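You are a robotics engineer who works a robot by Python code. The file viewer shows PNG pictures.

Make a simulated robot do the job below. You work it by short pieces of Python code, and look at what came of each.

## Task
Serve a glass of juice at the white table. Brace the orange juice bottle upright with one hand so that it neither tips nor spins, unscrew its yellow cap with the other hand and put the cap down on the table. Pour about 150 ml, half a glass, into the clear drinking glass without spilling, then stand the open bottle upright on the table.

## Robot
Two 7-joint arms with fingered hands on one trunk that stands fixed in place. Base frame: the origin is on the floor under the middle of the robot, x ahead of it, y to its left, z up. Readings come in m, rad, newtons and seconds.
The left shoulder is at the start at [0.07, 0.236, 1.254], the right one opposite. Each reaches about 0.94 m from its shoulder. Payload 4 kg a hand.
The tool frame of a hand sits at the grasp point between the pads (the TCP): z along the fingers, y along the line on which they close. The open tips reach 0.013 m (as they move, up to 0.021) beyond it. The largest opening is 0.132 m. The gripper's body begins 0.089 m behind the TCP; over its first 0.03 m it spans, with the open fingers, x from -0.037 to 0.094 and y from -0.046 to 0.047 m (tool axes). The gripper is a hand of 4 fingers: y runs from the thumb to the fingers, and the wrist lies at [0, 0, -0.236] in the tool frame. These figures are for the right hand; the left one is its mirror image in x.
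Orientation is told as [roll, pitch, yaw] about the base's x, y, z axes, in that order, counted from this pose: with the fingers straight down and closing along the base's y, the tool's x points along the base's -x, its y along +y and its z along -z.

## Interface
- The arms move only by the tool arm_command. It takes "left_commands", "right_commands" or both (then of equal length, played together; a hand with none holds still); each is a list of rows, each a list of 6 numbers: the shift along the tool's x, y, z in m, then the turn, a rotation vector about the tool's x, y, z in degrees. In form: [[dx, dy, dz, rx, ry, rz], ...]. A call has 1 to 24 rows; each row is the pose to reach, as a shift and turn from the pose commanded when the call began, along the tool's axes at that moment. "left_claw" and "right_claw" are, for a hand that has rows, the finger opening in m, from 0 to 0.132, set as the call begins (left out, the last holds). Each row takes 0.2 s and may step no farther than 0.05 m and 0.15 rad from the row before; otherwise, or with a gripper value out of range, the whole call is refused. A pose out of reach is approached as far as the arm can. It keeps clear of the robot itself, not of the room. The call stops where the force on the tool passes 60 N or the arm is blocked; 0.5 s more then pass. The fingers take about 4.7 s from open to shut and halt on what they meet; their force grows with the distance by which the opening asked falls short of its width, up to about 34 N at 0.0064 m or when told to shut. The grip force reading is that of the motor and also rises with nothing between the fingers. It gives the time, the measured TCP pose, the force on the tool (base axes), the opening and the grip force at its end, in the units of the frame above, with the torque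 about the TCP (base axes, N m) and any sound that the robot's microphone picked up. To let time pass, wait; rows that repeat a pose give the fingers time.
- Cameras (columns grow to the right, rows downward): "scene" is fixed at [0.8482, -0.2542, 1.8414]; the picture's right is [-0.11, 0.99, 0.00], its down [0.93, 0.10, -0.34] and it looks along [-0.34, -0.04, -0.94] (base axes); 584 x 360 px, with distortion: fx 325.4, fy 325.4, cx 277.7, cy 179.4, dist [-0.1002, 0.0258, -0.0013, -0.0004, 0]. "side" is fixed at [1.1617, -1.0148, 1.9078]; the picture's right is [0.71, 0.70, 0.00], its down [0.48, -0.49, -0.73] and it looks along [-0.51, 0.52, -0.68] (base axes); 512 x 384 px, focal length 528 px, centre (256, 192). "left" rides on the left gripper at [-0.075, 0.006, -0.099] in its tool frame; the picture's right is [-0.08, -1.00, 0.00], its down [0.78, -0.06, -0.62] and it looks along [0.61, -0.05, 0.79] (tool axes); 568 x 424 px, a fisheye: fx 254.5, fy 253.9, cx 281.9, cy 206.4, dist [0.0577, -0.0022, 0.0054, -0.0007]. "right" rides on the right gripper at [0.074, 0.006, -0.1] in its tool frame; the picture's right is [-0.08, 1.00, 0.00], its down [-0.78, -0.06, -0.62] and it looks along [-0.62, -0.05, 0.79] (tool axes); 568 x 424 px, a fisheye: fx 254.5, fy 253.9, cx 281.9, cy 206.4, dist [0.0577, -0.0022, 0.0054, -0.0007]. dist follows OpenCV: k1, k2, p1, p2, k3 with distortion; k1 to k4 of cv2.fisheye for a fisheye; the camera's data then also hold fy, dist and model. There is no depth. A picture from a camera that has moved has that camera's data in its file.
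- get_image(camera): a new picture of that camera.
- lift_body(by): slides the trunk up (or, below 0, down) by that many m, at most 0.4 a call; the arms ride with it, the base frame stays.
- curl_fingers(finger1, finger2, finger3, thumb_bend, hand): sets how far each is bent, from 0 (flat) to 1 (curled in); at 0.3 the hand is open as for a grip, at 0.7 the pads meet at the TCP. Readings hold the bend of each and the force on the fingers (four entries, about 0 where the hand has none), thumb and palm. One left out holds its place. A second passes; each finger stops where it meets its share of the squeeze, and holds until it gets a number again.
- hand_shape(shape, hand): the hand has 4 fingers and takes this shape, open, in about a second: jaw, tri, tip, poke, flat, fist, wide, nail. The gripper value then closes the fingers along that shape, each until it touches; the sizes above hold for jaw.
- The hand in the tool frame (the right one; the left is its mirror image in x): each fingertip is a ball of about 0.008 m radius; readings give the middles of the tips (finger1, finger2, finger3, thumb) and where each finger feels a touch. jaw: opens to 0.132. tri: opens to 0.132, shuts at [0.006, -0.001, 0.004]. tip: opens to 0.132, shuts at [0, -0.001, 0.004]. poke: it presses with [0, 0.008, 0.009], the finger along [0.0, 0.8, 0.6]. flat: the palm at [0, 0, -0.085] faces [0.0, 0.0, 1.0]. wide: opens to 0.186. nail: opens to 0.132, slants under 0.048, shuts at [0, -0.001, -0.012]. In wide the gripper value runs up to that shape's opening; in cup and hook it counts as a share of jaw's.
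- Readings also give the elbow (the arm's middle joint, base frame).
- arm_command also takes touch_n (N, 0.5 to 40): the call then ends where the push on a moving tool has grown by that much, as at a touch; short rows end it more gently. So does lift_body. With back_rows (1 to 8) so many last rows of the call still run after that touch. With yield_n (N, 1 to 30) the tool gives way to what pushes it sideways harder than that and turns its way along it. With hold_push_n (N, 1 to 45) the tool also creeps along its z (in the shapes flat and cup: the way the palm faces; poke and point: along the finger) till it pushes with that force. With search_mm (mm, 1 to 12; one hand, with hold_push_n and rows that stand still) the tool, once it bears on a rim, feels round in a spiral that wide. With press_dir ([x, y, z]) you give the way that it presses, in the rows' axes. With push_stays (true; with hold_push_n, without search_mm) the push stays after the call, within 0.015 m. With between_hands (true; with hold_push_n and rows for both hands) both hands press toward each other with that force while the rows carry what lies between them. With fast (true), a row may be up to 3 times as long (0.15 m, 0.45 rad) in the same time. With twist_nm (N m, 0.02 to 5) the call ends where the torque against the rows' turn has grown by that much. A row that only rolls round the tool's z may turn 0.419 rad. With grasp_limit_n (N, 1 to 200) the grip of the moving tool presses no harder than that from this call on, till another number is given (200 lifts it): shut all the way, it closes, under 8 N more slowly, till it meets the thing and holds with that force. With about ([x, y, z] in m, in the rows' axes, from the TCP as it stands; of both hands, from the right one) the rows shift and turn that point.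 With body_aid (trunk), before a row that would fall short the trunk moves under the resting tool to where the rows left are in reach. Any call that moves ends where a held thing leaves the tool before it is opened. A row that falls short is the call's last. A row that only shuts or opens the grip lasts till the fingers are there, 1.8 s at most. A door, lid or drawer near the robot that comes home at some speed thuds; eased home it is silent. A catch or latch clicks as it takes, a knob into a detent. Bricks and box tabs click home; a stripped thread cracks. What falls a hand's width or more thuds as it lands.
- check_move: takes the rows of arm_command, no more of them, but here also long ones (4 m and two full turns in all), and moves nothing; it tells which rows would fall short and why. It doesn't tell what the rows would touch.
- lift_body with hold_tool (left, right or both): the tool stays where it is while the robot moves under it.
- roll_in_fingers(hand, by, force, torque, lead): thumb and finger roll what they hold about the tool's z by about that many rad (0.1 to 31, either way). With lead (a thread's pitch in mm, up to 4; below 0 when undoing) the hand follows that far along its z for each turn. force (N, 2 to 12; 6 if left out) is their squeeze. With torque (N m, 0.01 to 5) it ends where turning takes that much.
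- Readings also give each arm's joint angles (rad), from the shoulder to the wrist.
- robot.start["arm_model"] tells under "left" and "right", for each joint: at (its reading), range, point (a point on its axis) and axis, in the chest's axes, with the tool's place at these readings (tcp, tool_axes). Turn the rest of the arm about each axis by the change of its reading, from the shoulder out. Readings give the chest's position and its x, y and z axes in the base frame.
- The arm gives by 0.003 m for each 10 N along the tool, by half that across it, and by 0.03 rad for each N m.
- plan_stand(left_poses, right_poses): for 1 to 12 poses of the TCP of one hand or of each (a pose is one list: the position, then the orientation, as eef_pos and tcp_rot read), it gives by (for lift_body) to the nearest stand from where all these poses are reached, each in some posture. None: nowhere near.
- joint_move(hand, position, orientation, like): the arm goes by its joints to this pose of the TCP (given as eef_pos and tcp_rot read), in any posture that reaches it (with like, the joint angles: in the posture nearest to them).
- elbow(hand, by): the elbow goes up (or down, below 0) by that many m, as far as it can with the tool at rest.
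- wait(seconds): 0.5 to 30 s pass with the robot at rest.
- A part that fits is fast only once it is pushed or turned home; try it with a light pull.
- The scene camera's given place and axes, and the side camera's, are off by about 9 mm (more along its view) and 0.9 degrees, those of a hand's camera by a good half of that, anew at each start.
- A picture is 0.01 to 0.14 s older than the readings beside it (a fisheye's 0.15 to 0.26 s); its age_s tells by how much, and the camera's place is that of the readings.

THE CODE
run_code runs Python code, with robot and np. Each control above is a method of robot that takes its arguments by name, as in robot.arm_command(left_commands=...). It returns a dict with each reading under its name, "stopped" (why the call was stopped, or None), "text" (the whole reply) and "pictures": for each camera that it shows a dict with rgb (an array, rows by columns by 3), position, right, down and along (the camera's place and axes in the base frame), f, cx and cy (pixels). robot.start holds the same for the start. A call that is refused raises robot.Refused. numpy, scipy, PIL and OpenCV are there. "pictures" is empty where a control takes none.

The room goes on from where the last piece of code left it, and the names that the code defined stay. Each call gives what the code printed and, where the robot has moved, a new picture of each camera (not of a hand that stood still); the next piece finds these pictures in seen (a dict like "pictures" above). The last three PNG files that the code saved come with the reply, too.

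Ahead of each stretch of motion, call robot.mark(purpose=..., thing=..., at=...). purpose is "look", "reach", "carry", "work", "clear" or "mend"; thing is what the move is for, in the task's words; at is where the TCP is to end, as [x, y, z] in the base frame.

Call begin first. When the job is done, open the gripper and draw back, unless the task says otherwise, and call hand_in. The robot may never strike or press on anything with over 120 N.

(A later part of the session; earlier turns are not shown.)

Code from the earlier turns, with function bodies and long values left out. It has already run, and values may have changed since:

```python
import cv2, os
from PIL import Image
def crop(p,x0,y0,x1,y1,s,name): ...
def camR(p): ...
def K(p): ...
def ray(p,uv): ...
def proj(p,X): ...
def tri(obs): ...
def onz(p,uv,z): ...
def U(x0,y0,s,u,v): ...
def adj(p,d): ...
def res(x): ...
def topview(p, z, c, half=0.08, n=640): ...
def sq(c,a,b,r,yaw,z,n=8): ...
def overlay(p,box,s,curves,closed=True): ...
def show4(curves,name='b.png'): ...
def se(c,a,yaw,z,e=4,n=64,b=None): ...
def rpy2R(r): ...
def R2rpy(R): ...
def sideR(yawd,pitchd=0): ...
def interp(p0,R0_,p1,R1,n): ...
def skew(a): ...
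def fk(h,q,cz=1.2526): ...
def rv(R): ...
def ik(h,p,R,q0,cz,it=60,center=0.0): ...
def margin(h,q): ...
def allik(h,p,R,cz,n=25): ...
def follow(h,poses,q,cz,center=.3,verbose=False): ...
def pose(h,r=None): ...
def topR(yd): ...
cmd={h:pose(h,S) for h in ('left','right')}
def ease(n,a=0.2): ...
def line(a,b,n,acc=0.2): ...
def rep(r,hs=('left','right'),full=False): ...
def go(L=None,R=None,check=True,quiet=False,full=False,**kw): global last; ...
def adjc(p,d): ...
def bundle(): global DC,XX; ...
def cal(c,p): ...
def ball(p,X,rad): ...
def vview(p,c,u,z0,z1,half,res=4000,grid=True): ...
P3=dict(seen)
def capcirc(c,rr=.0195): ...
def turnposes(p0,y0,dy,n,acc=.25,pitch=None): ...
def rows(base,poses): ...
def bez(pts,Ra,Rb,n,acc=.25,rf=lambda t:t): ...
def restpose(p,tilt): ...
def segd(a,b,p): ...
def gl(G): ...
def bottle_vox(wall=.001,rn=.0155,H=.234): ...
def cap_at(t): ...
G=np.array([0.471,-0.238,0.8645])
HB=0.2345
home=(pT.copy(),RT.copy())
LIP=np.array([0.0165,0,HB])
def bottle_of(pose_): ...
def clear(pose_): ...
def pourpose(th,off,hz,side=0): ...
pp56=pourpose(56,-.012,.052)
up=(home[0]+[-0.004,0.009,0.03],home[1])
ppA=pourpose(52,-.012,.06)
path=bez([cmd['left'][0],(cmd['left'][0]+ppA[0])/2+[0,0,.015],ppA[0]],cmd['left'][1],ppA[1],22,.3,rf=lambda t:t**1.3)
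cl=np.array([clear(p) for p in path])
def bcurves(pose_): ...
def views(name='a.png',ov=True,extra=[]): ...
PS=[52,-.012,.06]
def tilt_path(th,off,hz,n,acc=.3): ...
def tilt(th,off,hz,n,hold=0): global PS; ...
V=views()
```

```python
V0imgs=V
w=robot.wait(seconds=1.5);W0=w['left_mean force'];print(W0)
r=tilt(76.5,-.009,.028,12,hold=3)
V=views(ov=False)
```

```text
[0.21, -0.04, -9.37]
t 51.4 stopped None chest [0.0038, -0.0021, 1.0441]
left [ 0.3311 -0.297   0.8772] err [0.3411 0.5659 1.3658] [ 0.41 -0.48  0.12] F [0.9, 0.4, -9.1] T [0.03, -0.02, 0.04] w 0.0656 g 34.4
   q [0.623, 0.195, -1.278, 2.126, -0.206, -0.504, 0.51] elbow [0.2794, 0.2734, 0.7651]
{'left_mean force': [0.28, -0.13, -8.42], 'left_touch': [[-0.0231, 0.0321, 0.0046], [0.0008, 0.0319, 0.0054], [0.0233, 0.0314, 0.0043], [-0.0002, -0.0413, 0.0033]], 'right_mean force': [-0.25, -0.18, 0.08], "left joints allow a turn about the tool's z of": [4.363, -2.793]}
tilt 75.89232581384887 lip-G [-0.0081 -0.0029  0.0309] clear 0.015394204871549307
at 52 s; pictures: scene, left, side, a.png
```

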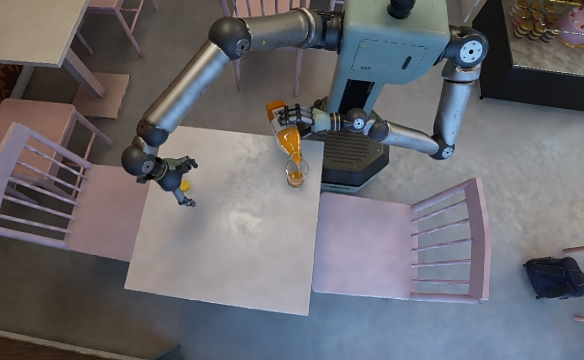

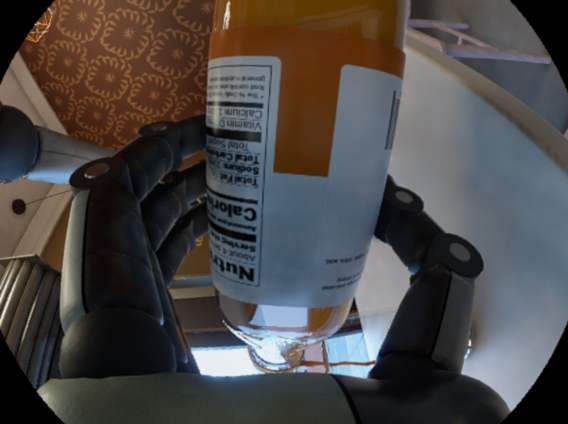

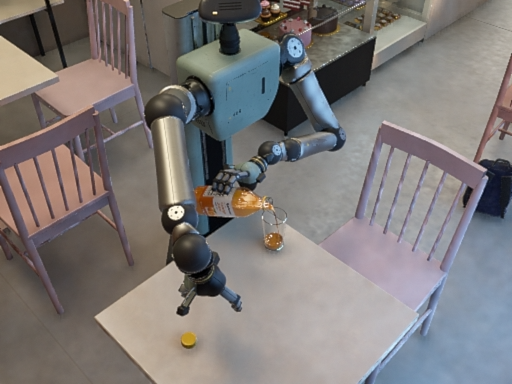

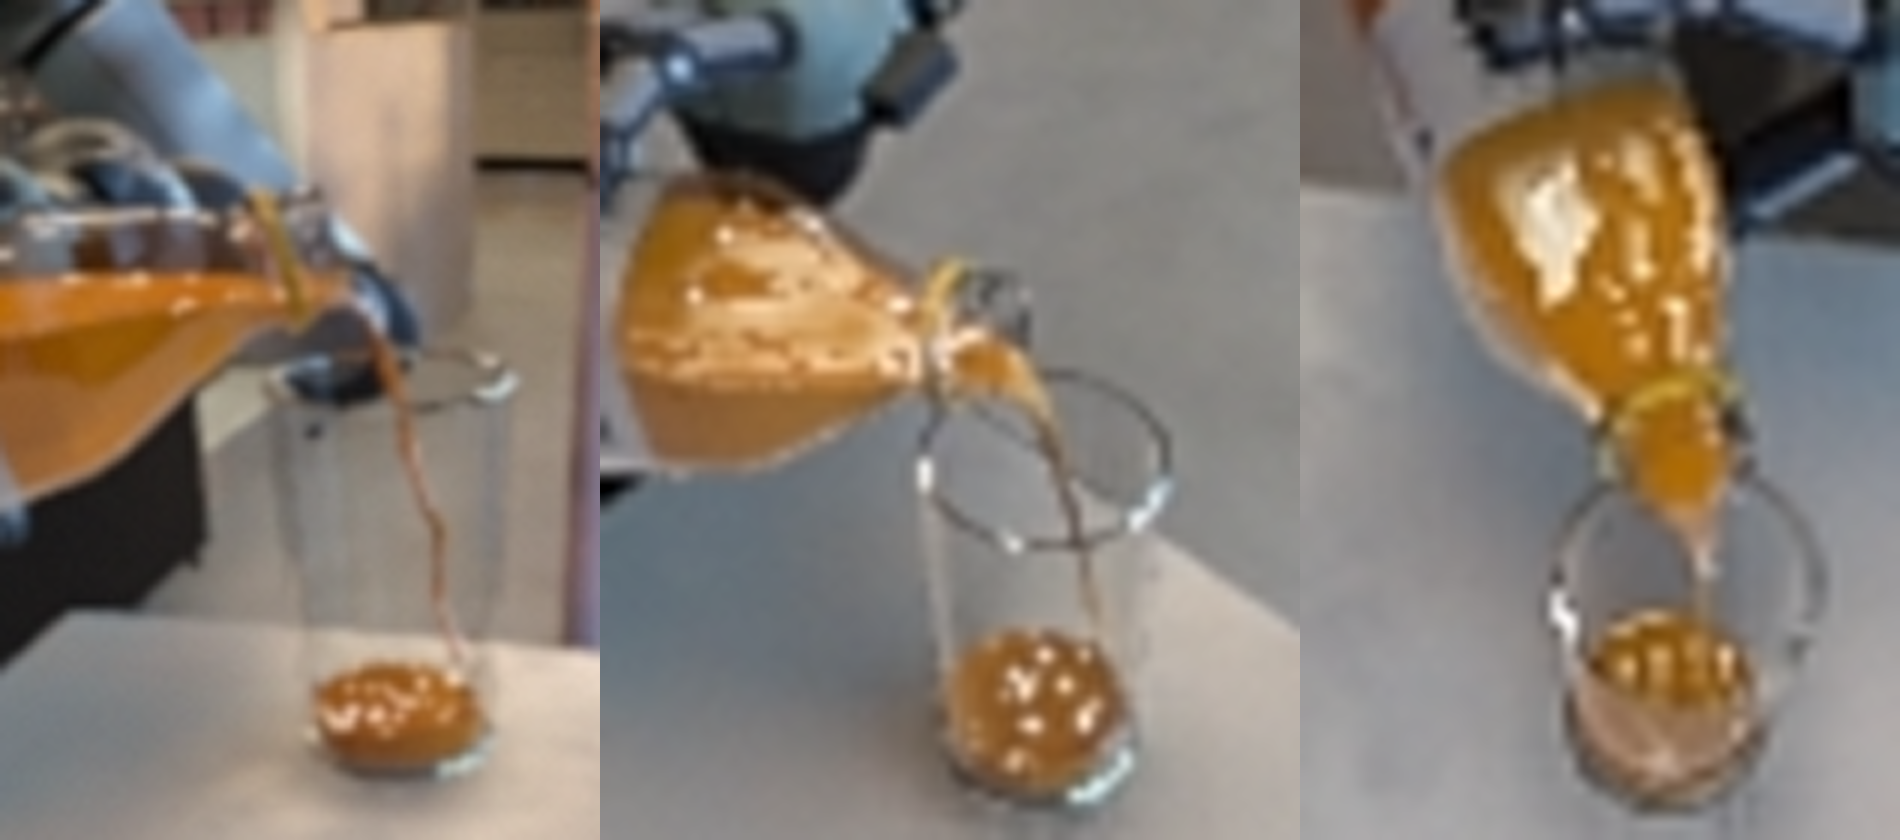

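```python
def rin(z): return .027+.0583*(z-.753)
def vol(z): h=z-.753;return np.pi*h*(.027**2+.027*.0583*h+(.0583*h)**2/3)*1e6
def level(p):
    p=cal('right',p);v=G[:2]-p['position'][:2];v/=np.linalg.norm(v);s=np.array([v[1],-v[0]])
    zs=np.arange(.755,.85,.0005);out=[]
    for o in (-.017,-.013,-.009,-.005):
        xy=G[:2]+o*s+np.sqrt(rin(zs)**2-o*o)[:,None]*v
        uv=proj(p,np.c_[xy,zs]).astype(np.float32)
        c=cv2.remap(p['rgb'],uv[None,:,0],uv[None,:,1],cv2.INTER_LINEAR)[0].astype(float)
        sat=(c[:,0]-c[:,2])/(c[:,0]+1);i=np.where(sat>.45)[0]
        out.append(zs[i.max()] if len(i) else .753)
    return float(np.median(out))
def lv():
    g=robot.get_image(camera='right');z=level(g['pictures']['right']);print('t',g.get('t'),'level',round(z,4),'ml',round(vol(z)));return z
lv()
r=tilt(78,-.011,.027,6,hold=3)
lv()
V=views(ov=False)
```

```text
t None level 0.7755 ml 54
t 57.2 stopped None chest [0.0038, -0.0021, 1.0441]
left [ 0.329  -0.2985  0.8784] err [ 0.4219  0.0369 -0.1923] [ 0.41 -0.27 -0.08] F [0.5, 0.3, -8.6] T [0.02, 0.02, -0.04] w 0.0656 g 34.1
   q [0.614, 0.188, -1.276, 2.129, -0.206, -0.51, 0.527] elbow [0.2787, 0.2688, 0.7669]
{'left_mean force': [0.19, -0.53, -8.63], 'left_touch': [[-0.0234, 0.0326, 0.0057], [0.0002, 0.032, 0.0043], [0.0231, 0.0323, 0.0044], [0.0002, -0.0411, 0.0027]], 'right_mean force': [-0.34, 0.0, -0.35], "left joints allow a turn about the tool's z of": [4.363, -2.793]}
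tilt 77.58511893425016 lip-G [-0.0096 -0.0047  0.0278] clear 0.016909888472049505
t None level 0.7822 ml 71
at 58 s; pictures: scene, left, side, a.png
```

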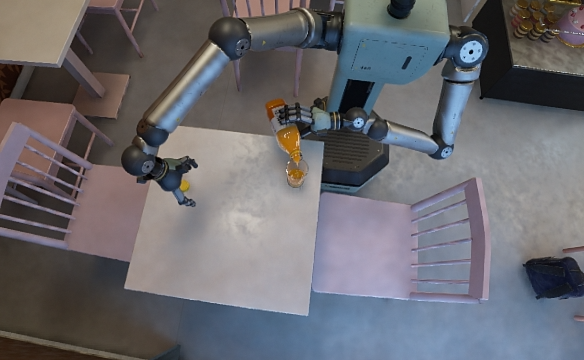

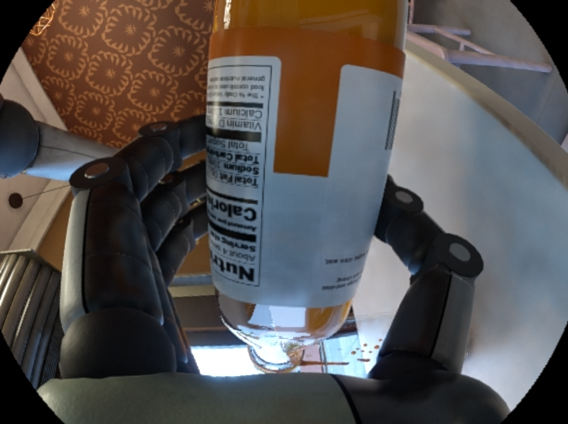

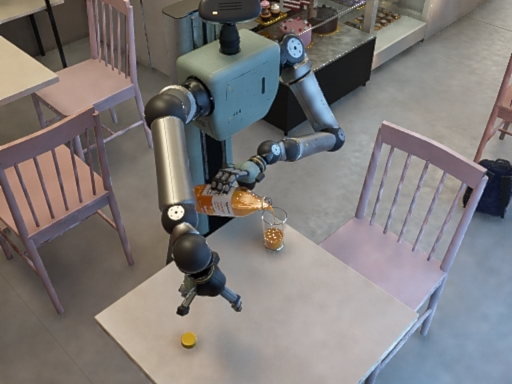

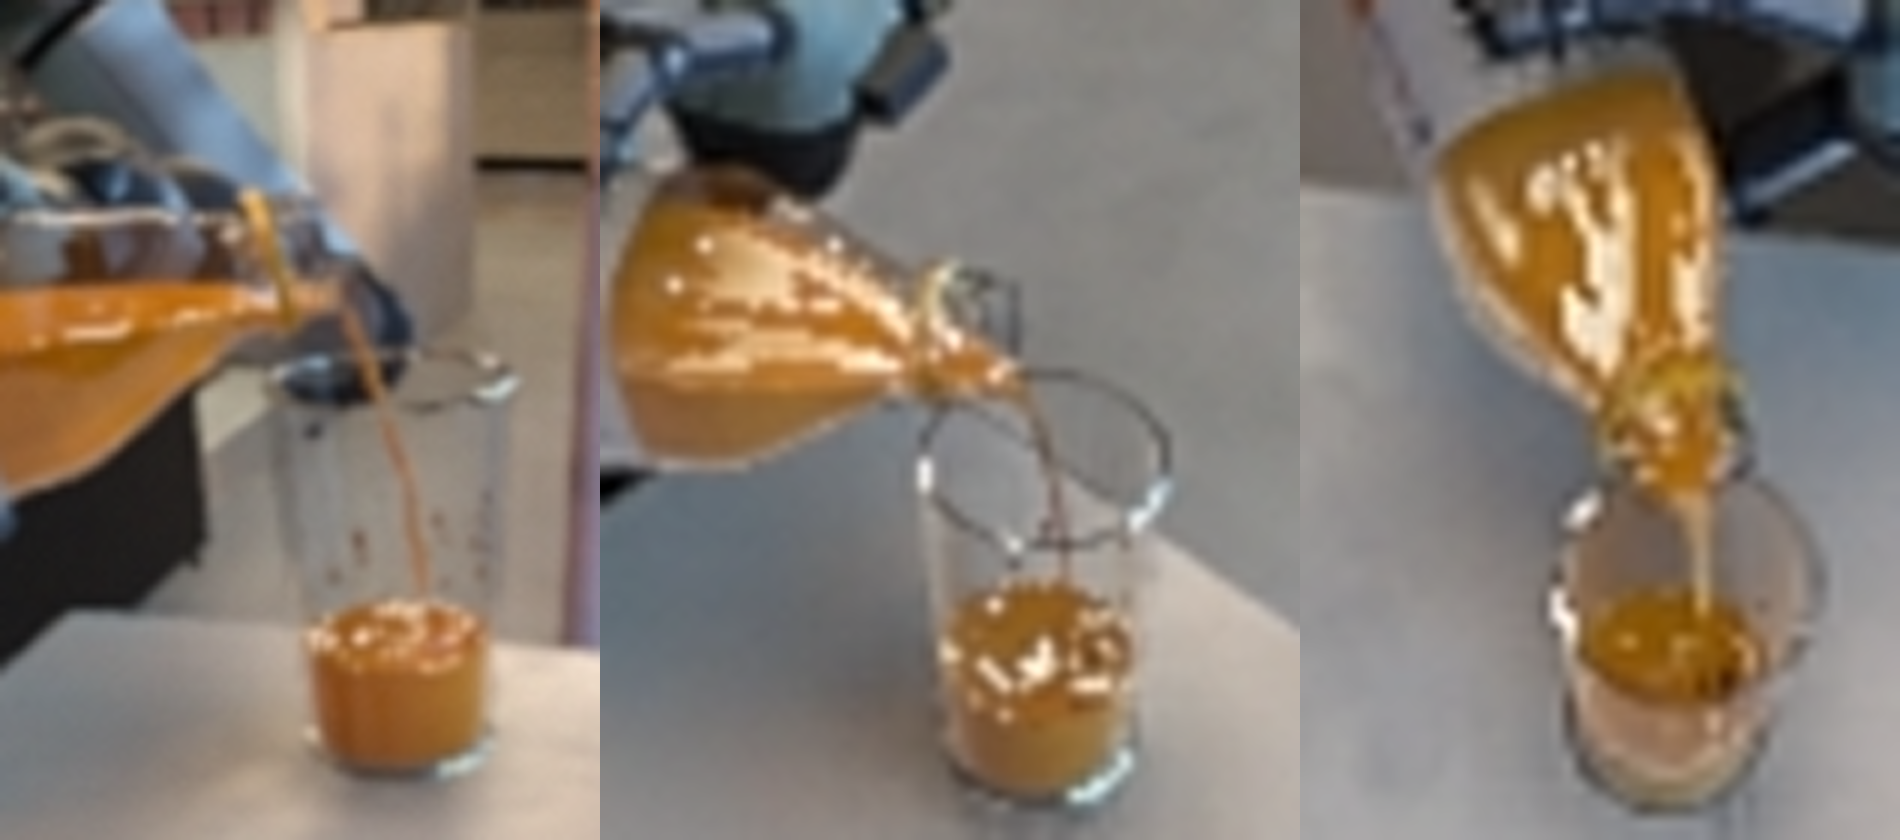

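```python
def level(p):
    p=cal('right',p);v=G[:2]-p['position'][:2];v/=np.linalg.norm(v);s=np.array([v[1],-v[0]])
    zs=np.arange(.755,.85,.0005);out=[]
    for o in (-.02,-.016,-.012,-.008,-.004,.016,.02):
        xy=G[:2]+o*s+np.sqrt(rin(zs)**2-o*o)[:,None]*v
        uv=proj(p,np.c_[xy,zs]).astype(np.float32)
        c=cv2.remap(p['rgb'],uv[None,:,0],uv[None,:,1],cv2.INTER_LINEAR)[0].astype(float)
        sat=(c[:,0]-c[:,2])/(c[:,0]+1);m=(sat>.42)|(c[:,0]>205)
        out.append(zs[np.argmax(np.cumsum(m-.4))])
    return float(np.median(out))
z=lv()
if z<.803: r=tilt(80,-.011,.026,6)
for i in range(24):
    z=lv()
    if z>=.8095: break
    w=robot.wait(seconds=.5);print(w['t'],w['left_mean force'])
r=tilt(70,-.011,.033,5,hold=2)
w=robot.wait(seconds=1.5);W1=w['left_mean force'];print(W0,W1)
z=lv()
V=views(ov=False,extra=[se(G,rin(z),0,z,2),se(G,rin(.753),0,.753,2)])
```

```text
t None level 0.788 ml 86
t 62.9 stopped None chest [0.0038, -0.0021, 1.0441]
left [ 0.3281 -0.299   0.8837] err [-0.1466 -0.3155  1.0837] [ 0.25 -0.06  0.02] F [0.3, -0.3, -9.0] T [-0.01, 0.01, 0.02] w 0.0656 g 34.0
   q [0.609, 0.185, -1.264, 2.131, -0.211, -0.504, 0.564] elbow [0.2761, 0.2717, 0.7664]
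{'left_touch': [[-0.0226, 0.0321, 0.005], [0.0, 0.0317, 0.0047], [0.023, 0.0314, 0.0039], [-0.0002, -0.0405, 0.0036]], "left joints allow a turn about the tool's z of": [4.363, -2.618]}
tilt 79.84771801773024 lip-G [-0.0102 -0.0048  0.0275] clear 0.017945982815487604
t None level 0.7955 ml 107
63.6 [-0.15, 0.2, -7.5]
t None level 0.8015 ml 123
64.4 [0.24, -0.08, -7.39]
t None level 0.805 ml 133
65.1 [-0.65, 0.39, -8.22]
t None level 0.8065 ml 137
65.9 [0.41, -0.09, -7.58]
t None level 0.81 ml 147
t 67.7 stopped None chest [0.0037, -0.0021, 1.0441]
left [ 0.3321 -0.2978  0.8665] err [ 0.6029 -0.5627  1.7857] [0.42 0.08 0.04] F [-0.4, -0.8, -8.0] T [0.08, -0.05, -0.01] w 0.0656 g 34.0
   q [0.635, 0.201, -1.299, 2.121, -0.199, -0.524, 0.417] elbow [0.2777, 0.276, 0.771]
{'left_mean force': [-0.17, -0.13, -7.99], 'left_touch': [[-0.0239, 0.0315, 0.0049], [-0.0003, 0.0315, 0.0047], [0.0237, 0.0329, 0.0037], [-0.0007, -0.0417, 0.0031]], 'right_mean force': [0.52, 0.25, -0.05], "left joints allow a turn about the tool's z of": [4.189, -2.793]}
tilt 69.90477095188285 lip-G [-0.0094 -0.0052  0.035 ] clear 0.017500066055579768
[0.21, -0.04, -9.37] [-0.03, 0.01, -7.86]
t None level 0.8115 ml 152
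at 69 s; pictures: scene, left, side, a.png
```

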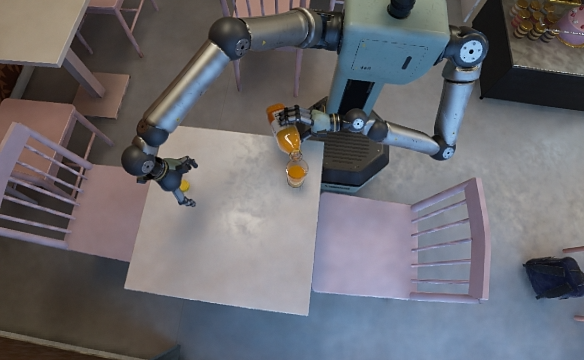

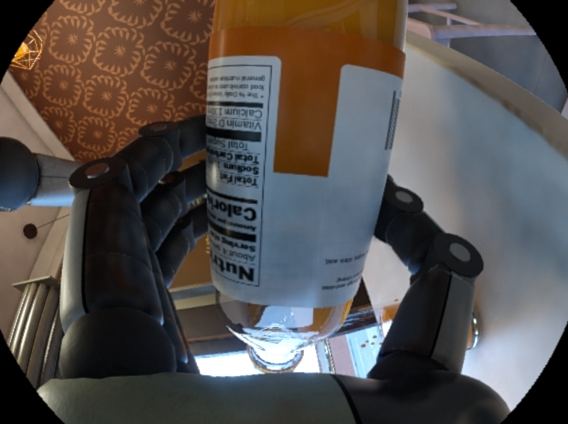

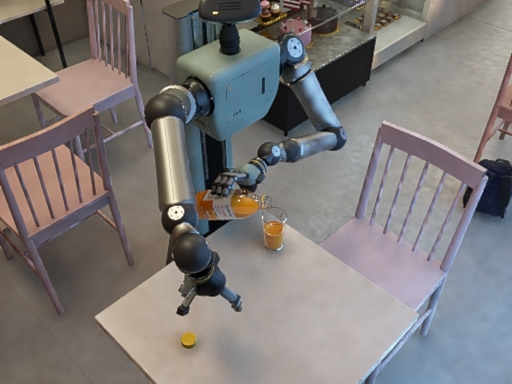

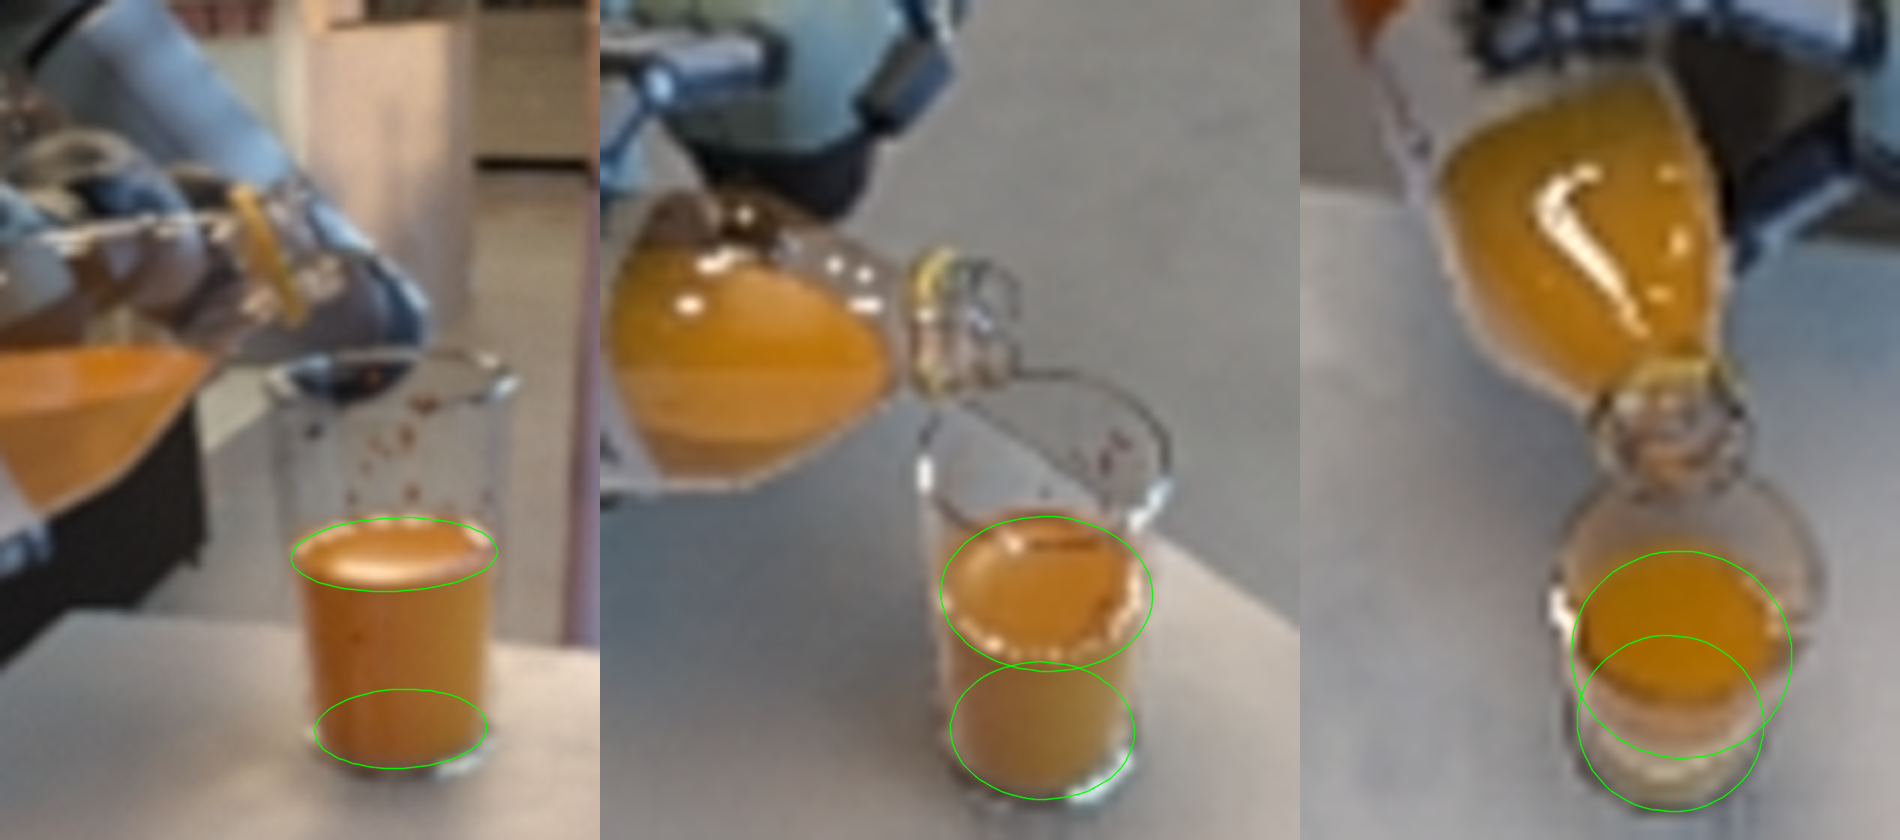

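```python
dest=home[0]+np.array([-0.004,0.009,0])
robot.mark(purpose='carry',thing='orange juice bottle',at=[float(v) for v in dest])
p0=cmd['left'][0]
path=bez([p0,p0+[0.01,-0.03,.015],dest+[-0.01,0.025,.05],dest+[0,0,.012]],cmd['left'][1],home[1],23,.3,rf=lambda t:1-(1-min(t,1))**1.6)
cl=np.array([clear(p) for p in path]);print(cl.min(0))
if cl.min()>0.010:
    r=go(L=path,full=True)
    pl_=robot.get_image(camera='left')['pictures']['left']
    Image.fromarray(np.hstack([cv2.resize(q['rgb'][:380,180:430],None,fx=2.5,fy=2.5) for q in (P3['left'],pl_)])).save('a.png')
```

```text
[0.0186 0.012 ]
t 74.2 stopped None chest [0.0031, -0.0038, 1.0446]
left [ 0.41   -0.4711  0.8532] err [-0.04    1.0101  0.4742] [ 0.37 -0.07 -0.01] F [0.3, -0.2, -7.8] T [0.0, 0.05, -0.01] w 0.0656 g 33.5
   q [1.143, -0.316, -1.611, 1.47, -0.035, -0.691, -0.342] elbow [0.3643, 0.0972, 0.9125]
   ff [12.2, 12.4, 11.7, 0.1, 36.4, 0.0] tips [[-0.0225, 0.0383, 0.0058], [0.0002, 0.0384, 0.005], [0.023, 0.0366, 0.0053], [-0.0005, -0.0456, 0.0027]] bend [0.52, 0.52, 0.52, 0.5]
right [ 0.5757 -0.5554  0.8964] err [ 0.7 -0.4  1.4] [ 0.16 -0.18 -0.38] F [0.2, 0.3, 0.7] T [0.03, -0.01, 0.0] w 0.0969 g 0.1
   q [-0.798, 2.566, -0.309, 0.998, 0.168, 1.426, -0.768] elbow [0.2962, -0.4321, 1.2237]
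   ff [0.1, 0.1, 0.0, 0.0, 0.0, 0.0] tips [[0.0218, 0.0579, 0.005], [0.0007, 0.0582, 0.0053], [-0.0232, 0.0575, 0.0045], [-0.0005, -0.0591, 0.004]] bend [0.4, 0.4, 0.4, 0.41]
{'left_touch': [[-0.0229, 0.0325, 0.0054], [-0.0005, 0.033, 0.0036], [0.0231, 0.0319, 0.0042], [-0.0005, -0.0396, 0.0035]], "left joints allow a turn about the tool's z of": [3.142, -0.524]}
at 74 s; pictures: scene, left, side, a.png
```

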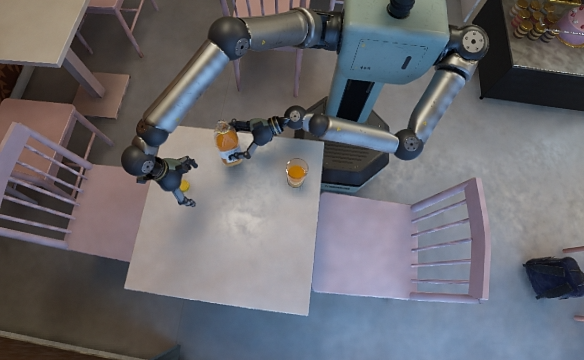

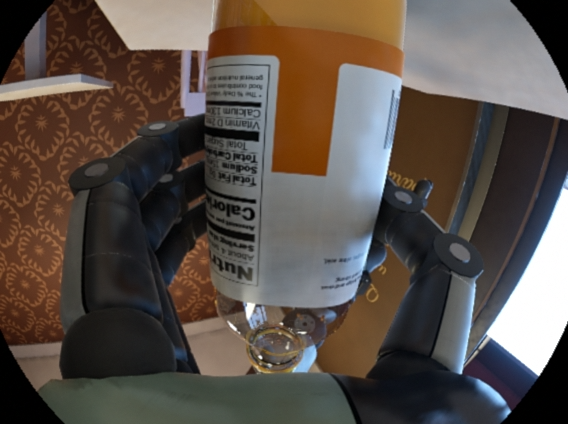

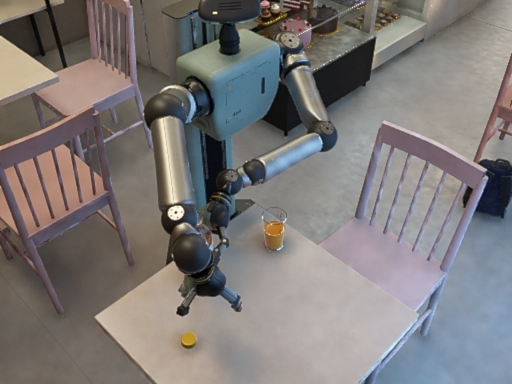

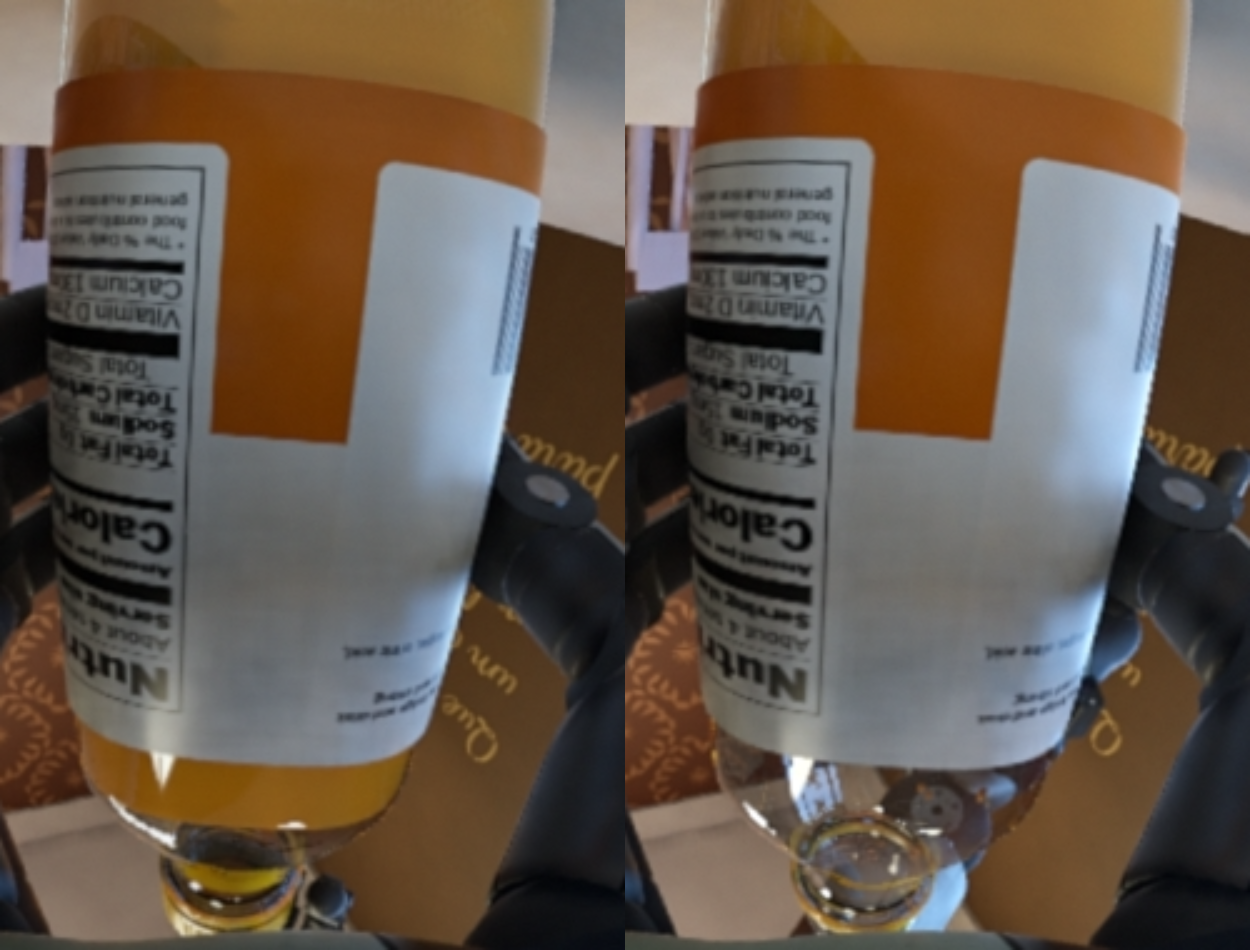

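```python
p0,R_=cmd['left']
r=go(L=[(p0-[0,0,z],R_) for z in (.003,.006,.008,.010,.0115,.013,.0145,.016)],touch_n=6,full=True)
```

```text
t 76.4 stopped stopped in row 8 (left hand): the force on the tool changed by as much as was asked; the commanded pose now lies on the row's line, as far along as the tool got chest [0.0029, -0.0036, 1.0446]
left [ 0.4105 -0.4718  0.8423] err [0. 0. 0.] [0. 0. 0.] F [-0.1, -0.7, -5.3] T [0.01, 0.06, -0.03] w 0.0656 g 34.4
   q [1.131, -0.318, -1.635, 1.452, -0.009, -0.677, -0.354] elbow [0.3578, 0.0972, 0.9088]
   ff [12.3, 12.5, 11.7, 0.1, 36.1, 0.0] tips [[-0.0225, 0.0383, 0.0058], [0.0002, 0.0384, 0.005], [0.0231, 0.0386, 0.005], [-0.0005, -0.0456, 0.0027]] bend [0.52, 0.52, 0.52, 0.5]
right [ 0.5756 -0.5554  0.8962] err [ 0.6 -0.4  1.2] [ 0.27 -0.14 -0.39] F [-1.5, -0.4, 0.0] T [0.02, 0.0, -0.03] w 0.0969 g 0.0
   q [-0.798, 2.566, -0.309, 0.997, 0.168, 1.426, -0.768] elbow [0.2962, -0.4321, 1.2237]
   ff [0.1, 0.0, 0.0, 0.1, 0.0, 0.1] tips [[0.0218, 0.0579, 0.005], [0.0007, 0.0582, 0.0053], [-0.0232, 0.0575, 0.0045], [-0.0005, -0.0591, 0.004]] bend [0.4, 0.4, 0.4, 0.41]
{'left_touch': [[-0.0232, 0.0331, 0.0048], [0.0002, 0.0323, 0.0046], [0.0229, 0.0322, 0.0043], [-0.0004, -0.04, 0.0036]], "left joints allow a turn about the tool's z of": [3.142, -0.524], 'stopped in row 8 (left hand)': "the force on the tool changed by as much as was asked; the commanded pose now lies on the row's line, as far along as the tool got"}
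at 76 s; pictures: scene, left, side
```

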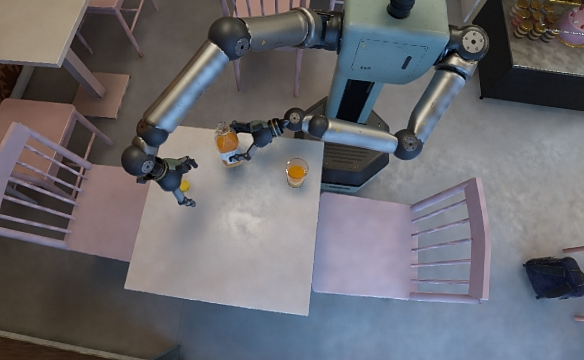

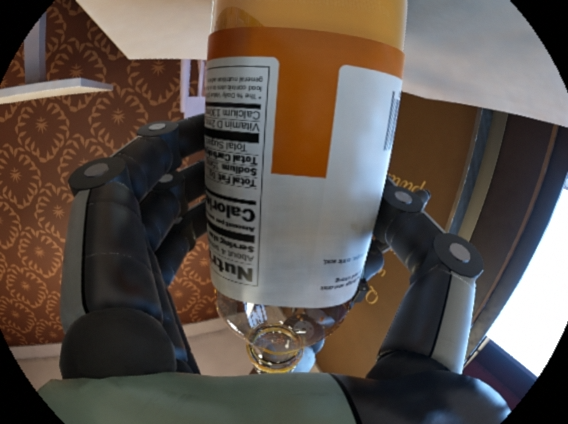

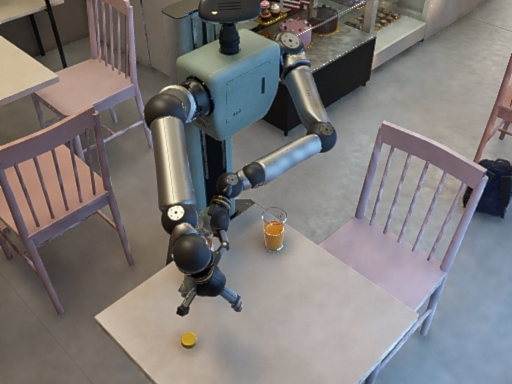

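```python
p0,R_=cmd['left']
end=np.array([0.335,-0.335,0.935])
robot.mark(purpose='clear',thing='orange juice bottle',at=[float(v) for v in end])
p1=p0-[0,0,.0012]
r=go(L=[(p1,R_),(p1,R_)],left_claw=0.115,full=True)
if r['left_grip_width']<0.1:
    r=go(L=[(p1,R_)],left_claw=0.115,full=True)
if r['left_grip_width']>0.1 and max(r['left_finger forces'])<0.6:
    r=go(L=bez([p1,p1-0.1*R_[:,2],end],R_,R_,9,.3),full=True)
```

```text
t 77.2 stopped None chest [0.0038, -0.003, 1.0438]
left [ 0.41   -0.4708  0.8405] err [-0.5  1.  -0.6] [-0.21 -0.1   0.06] F [0.7, -0.1, 0.9] T [-0.01, -0.02, -0.03] w 0.0701 g 0.0
   q [1.129, -0.318, -1.641, 1.449, 0.0, -0.672, -0.358] elbow [0.3568, 0.0962, 0.907]
   ff [0.2, 0.2, 0.4, 0.0, 1.1, 0.0] tips [[-0.0239, 0.0407, 0.0054], [0.0001, 0.0401, 0.006], [0.0231, 0.0401, 0.0051], [-0.0006, -0.0495, 0.0033]] bend [0.51, 0.5, 0.51, 0.48]
right [ 0.5756 -0.555   0.8967] err [0.6 0.  1.7] [ 0.16 -0.18 -0.38] F [-0.2, 0.0, -0.3] T [-0.02, 0.01, -0.03] w 0.0969 g 0.0
   q [-0.799, 2.566, -0.309, 0.997, 0.168, 1.426, -0.768] elbow [0.2962, -0.4321, 1.2237]
   ff [0.0, 0.0, 0.0, 0.1, 0.0, 0.0] tips [[0.0218, 0.0579, 0.005], [0.0007, 0.0582, 0.0053], [-0.0232, 0.0575, 0.0045], [-0.0005, -0.0591, 0.004]] bend [0.4, 0.4, 0.4, 0.41]
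{'left_touch': [None, None, None, [0.0001, -0.0405, 0.0031]], "left joints allow a turn about the tool's z of": [3.142, -0.524]}
t 78.0 stopped None chest [0.0037, -0.003, 1.0438]
left [ 0.41   -0.4722  0.8397] err [-0.5 -0.4 -1.4] [-0.09 -0.08 -0.01] F [-0.5, -0.1, 0.4] T [-0.03, 0.03, -0.02] w 0.1122 g 0.1
   q [1.129, -0.318, -1.641, 1.449, 0.0, -0.674, -0.358] elbow [0.3568, 0.0962, 0.907]
   ff [0.1, 0.0, 0.0, 0.0, 0.0, 0.0] tips [[-0.0234, 0.0638, 0.0068], [0.0001, 0.0652, 0.0064], [0.0229, 0.0647, 0.0051], [-0.0006, -0.0694, 0.004]] bend [0.36, 0.35, 0.36, 0.36]
right [ 0.5755 -0.5551  0.8966] err [ 0.5 -0.1  1.6] [ 0.16 -0.18 -0.38] F [0.6, -0.5, -0.6] T [0.0, 0.03, -0.01] w 0.0969 g 0.1
   q [-0.799, 2.564, -0.309, 0.995, 0.168, 1.426, -0.768] elbow [0.2962, -0.4321, 1.2237]
   ff [0.1, 0.0, 0.0, 0.0, 0.0, 0.0] tips [[0.0218, 0.0579, 0.005], [0.0007, 0.0582, 0.0053], [-0.0232, 0.0575, 0.0045], [-0.0005, -0.0591, 0.004]] bend [0.4, 0.4, 0.4, 0.41]
{'left_mean force': [-0.05, 0.17, -0.2], 'right_mean force': [0.12, -0.06, 0.31], "left joints allow a turn about the tool's z of": [3.142, -0.524]}
t 80.2 stopped None chest [0.004, -0.0023, 1.0449]
left [ 0.3339 -0.3337  0.9345] err [-1.1  1.3 -0.5] [-0.2  -0.12 -0.  ] F [-0.4, 0.0, -0.2] T [-0.02, 0.02, 0.01] w 0.1148 g 0.0
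   q [1.107, -0.049, -1.41, 2.121, -0.367, -1.059, -0.187] elbow [0.3813, 0.1866, 0.8954]
   ff [0.0, 0.1, 0.1, 0.1, 0.0, 0.0] tips [[-0.0228, 0.0661, 0.0062], [0.0001, 0.0652, 0.0064], [0.0229, 0.0647, 0.0051], [-0.0001, -0.0669, 0.0033]] bend [0.36, 0.35, 0.35, 0.35]
right [ 0.5755 -0.5551  0.8966] err [ 0.5 -0.1  1.6] [ 0.16 -0.18 -0.38] F [0.0, -0.4, 0.9] T [0.01, -0.02, -0.01] w 0.0969 g 0.0
   q [-0.801, 2.564, -0.307, 0.993, 0.168, 1.428, -0.768] elbow [0.2952, -0.4355, 1.2232]
   ff [0.1, 0.1, 0.0, 0.1, 0.0, 0.1] tips [[0.0218, 0.0579, 0.005], [0.0007, 0.0582, 0.0053], [-0.0232, 0.0575, 0.0045], [-0.0005, -0.0591, 0.004]] bend [0.4, 0.4, 0.4, 0.41]
{"left joints allow a turn about the tool's z of": [2.793, -1.222]}
at 80 s; pictures: scene, left, side
```

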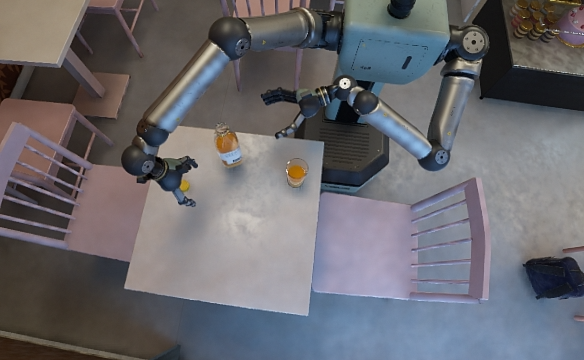

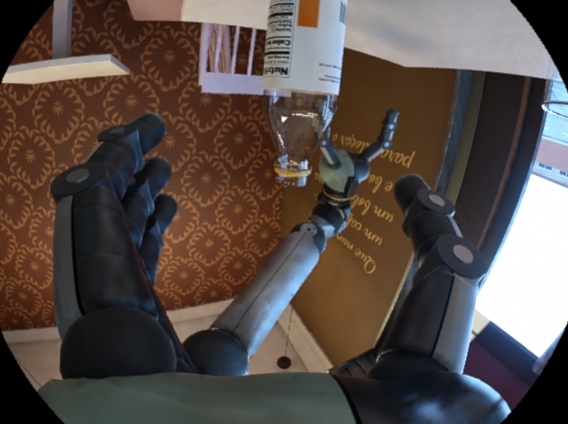

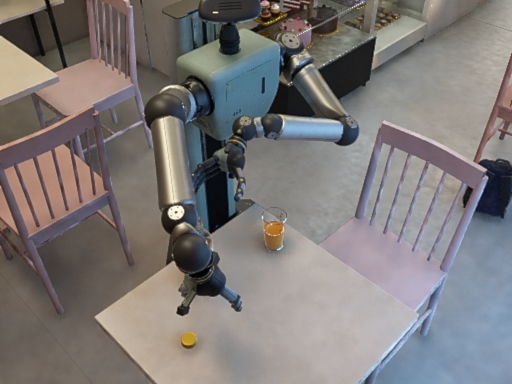

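```python
z=lv()
pr=robot.get_image(camera='right')['pictures']['right'];ps=robot.get_image(camera='side')['pictures']['side'];pc_=robot.get_image(camera='scene')['pictures']['scene']
Image.fromarray(cv2.resize(pr['rgb'][0:330,170:450][::-1,::-1],None,fx=3.5,fy=3.5,interpolation=cv2.INTER_CUBIC)).save('a.png')
crop(ps,160,190,350,360,6,'b.png');crop(pc_,160,110,335,225,7,'c.png')
```

```text
t None level 0.812 ml 153
at 80 s; pictures: a.png, b.png, c.png
```

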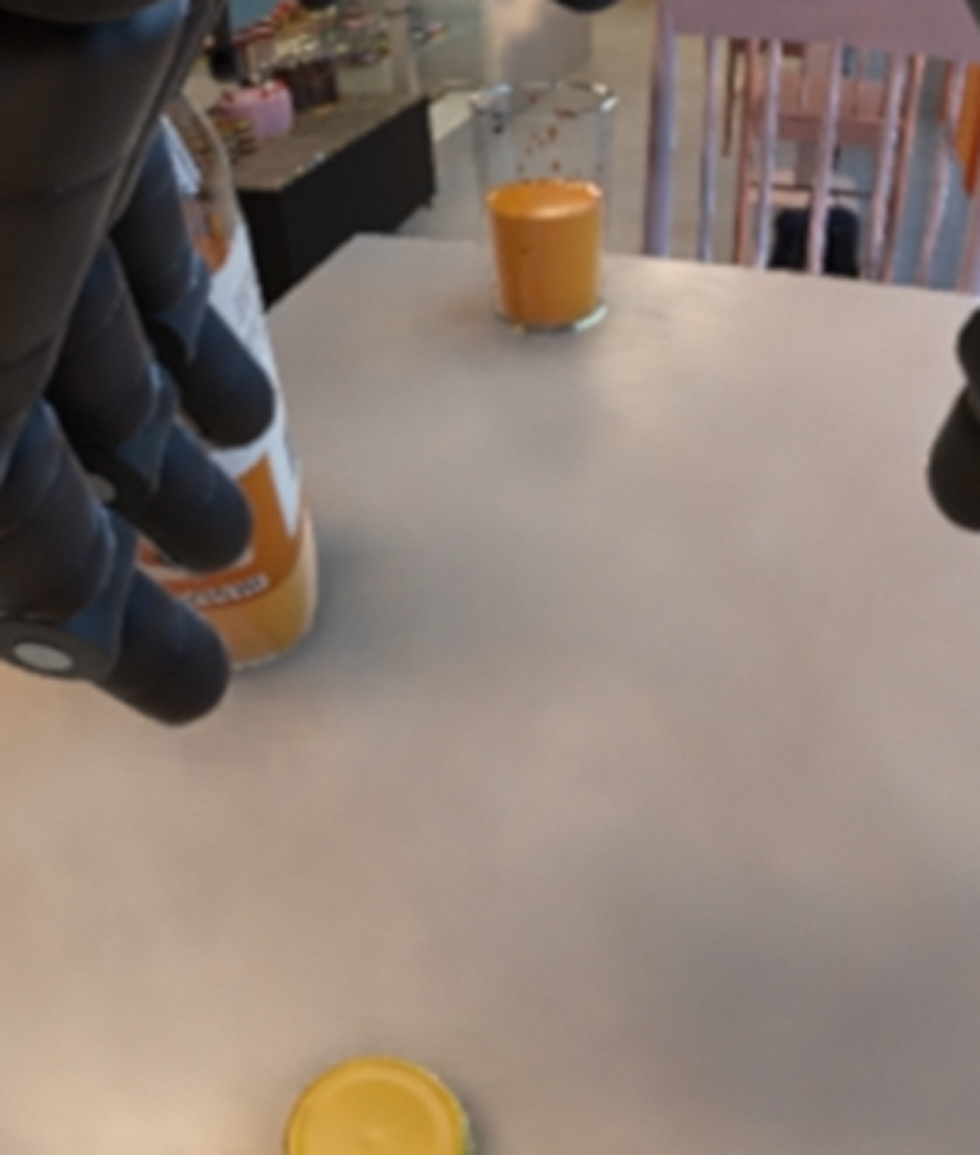

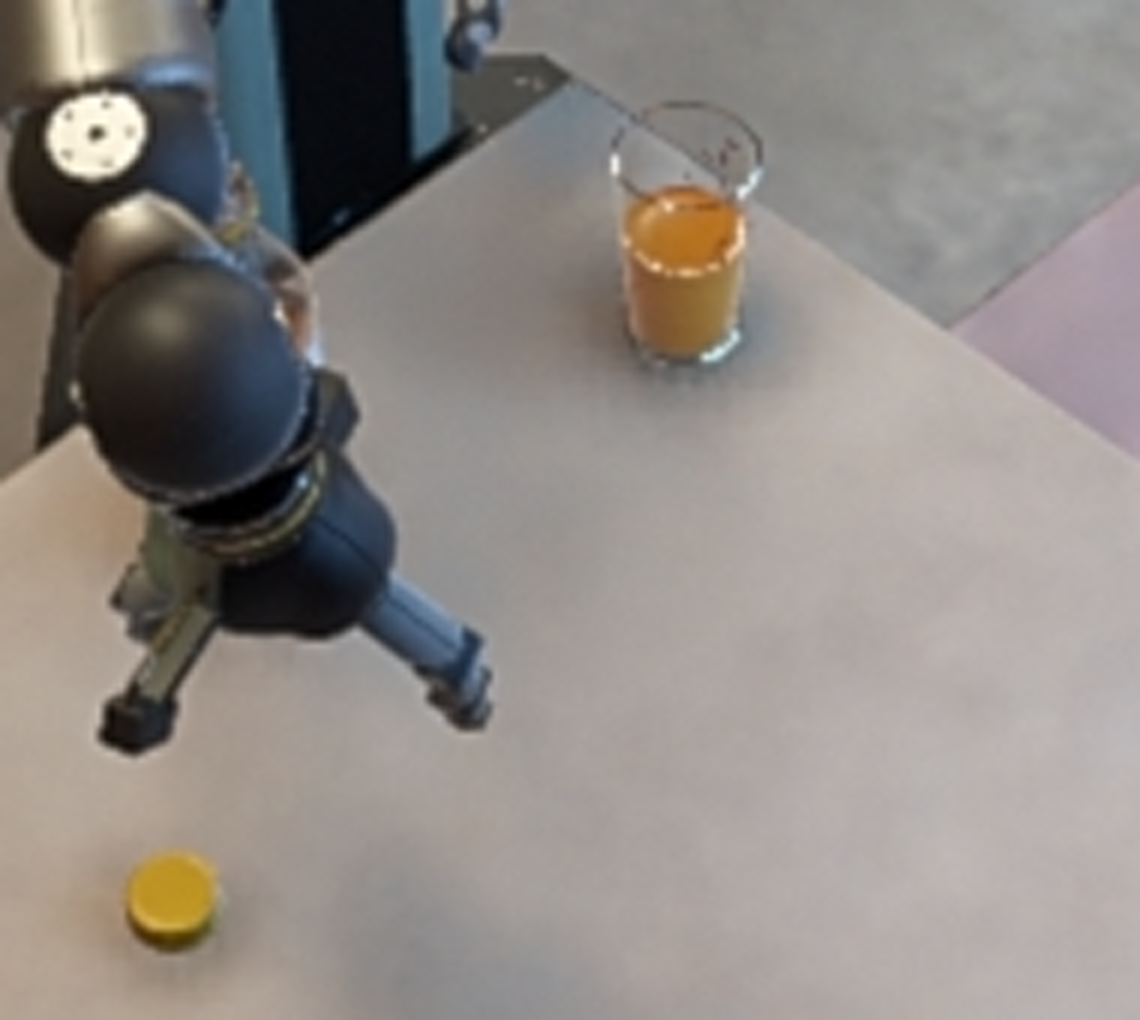

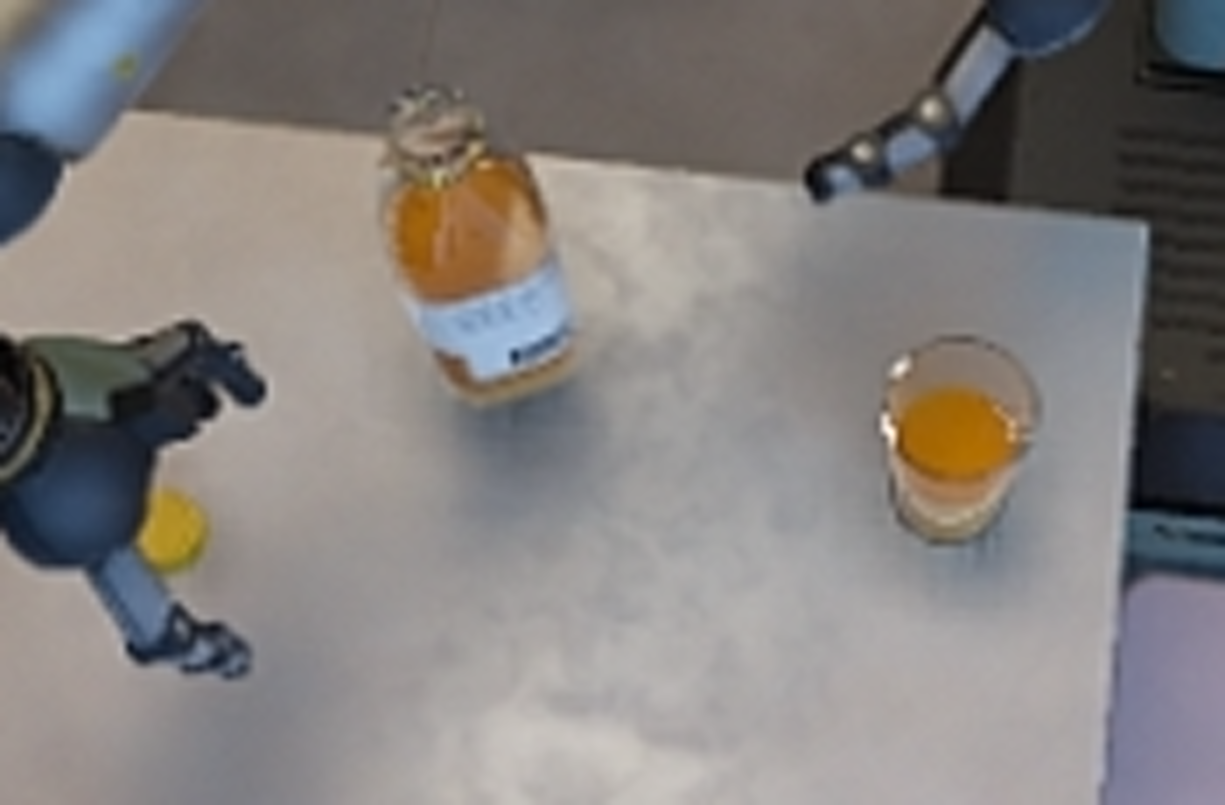

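Request:
hand_in()

```text
Handed in.
```

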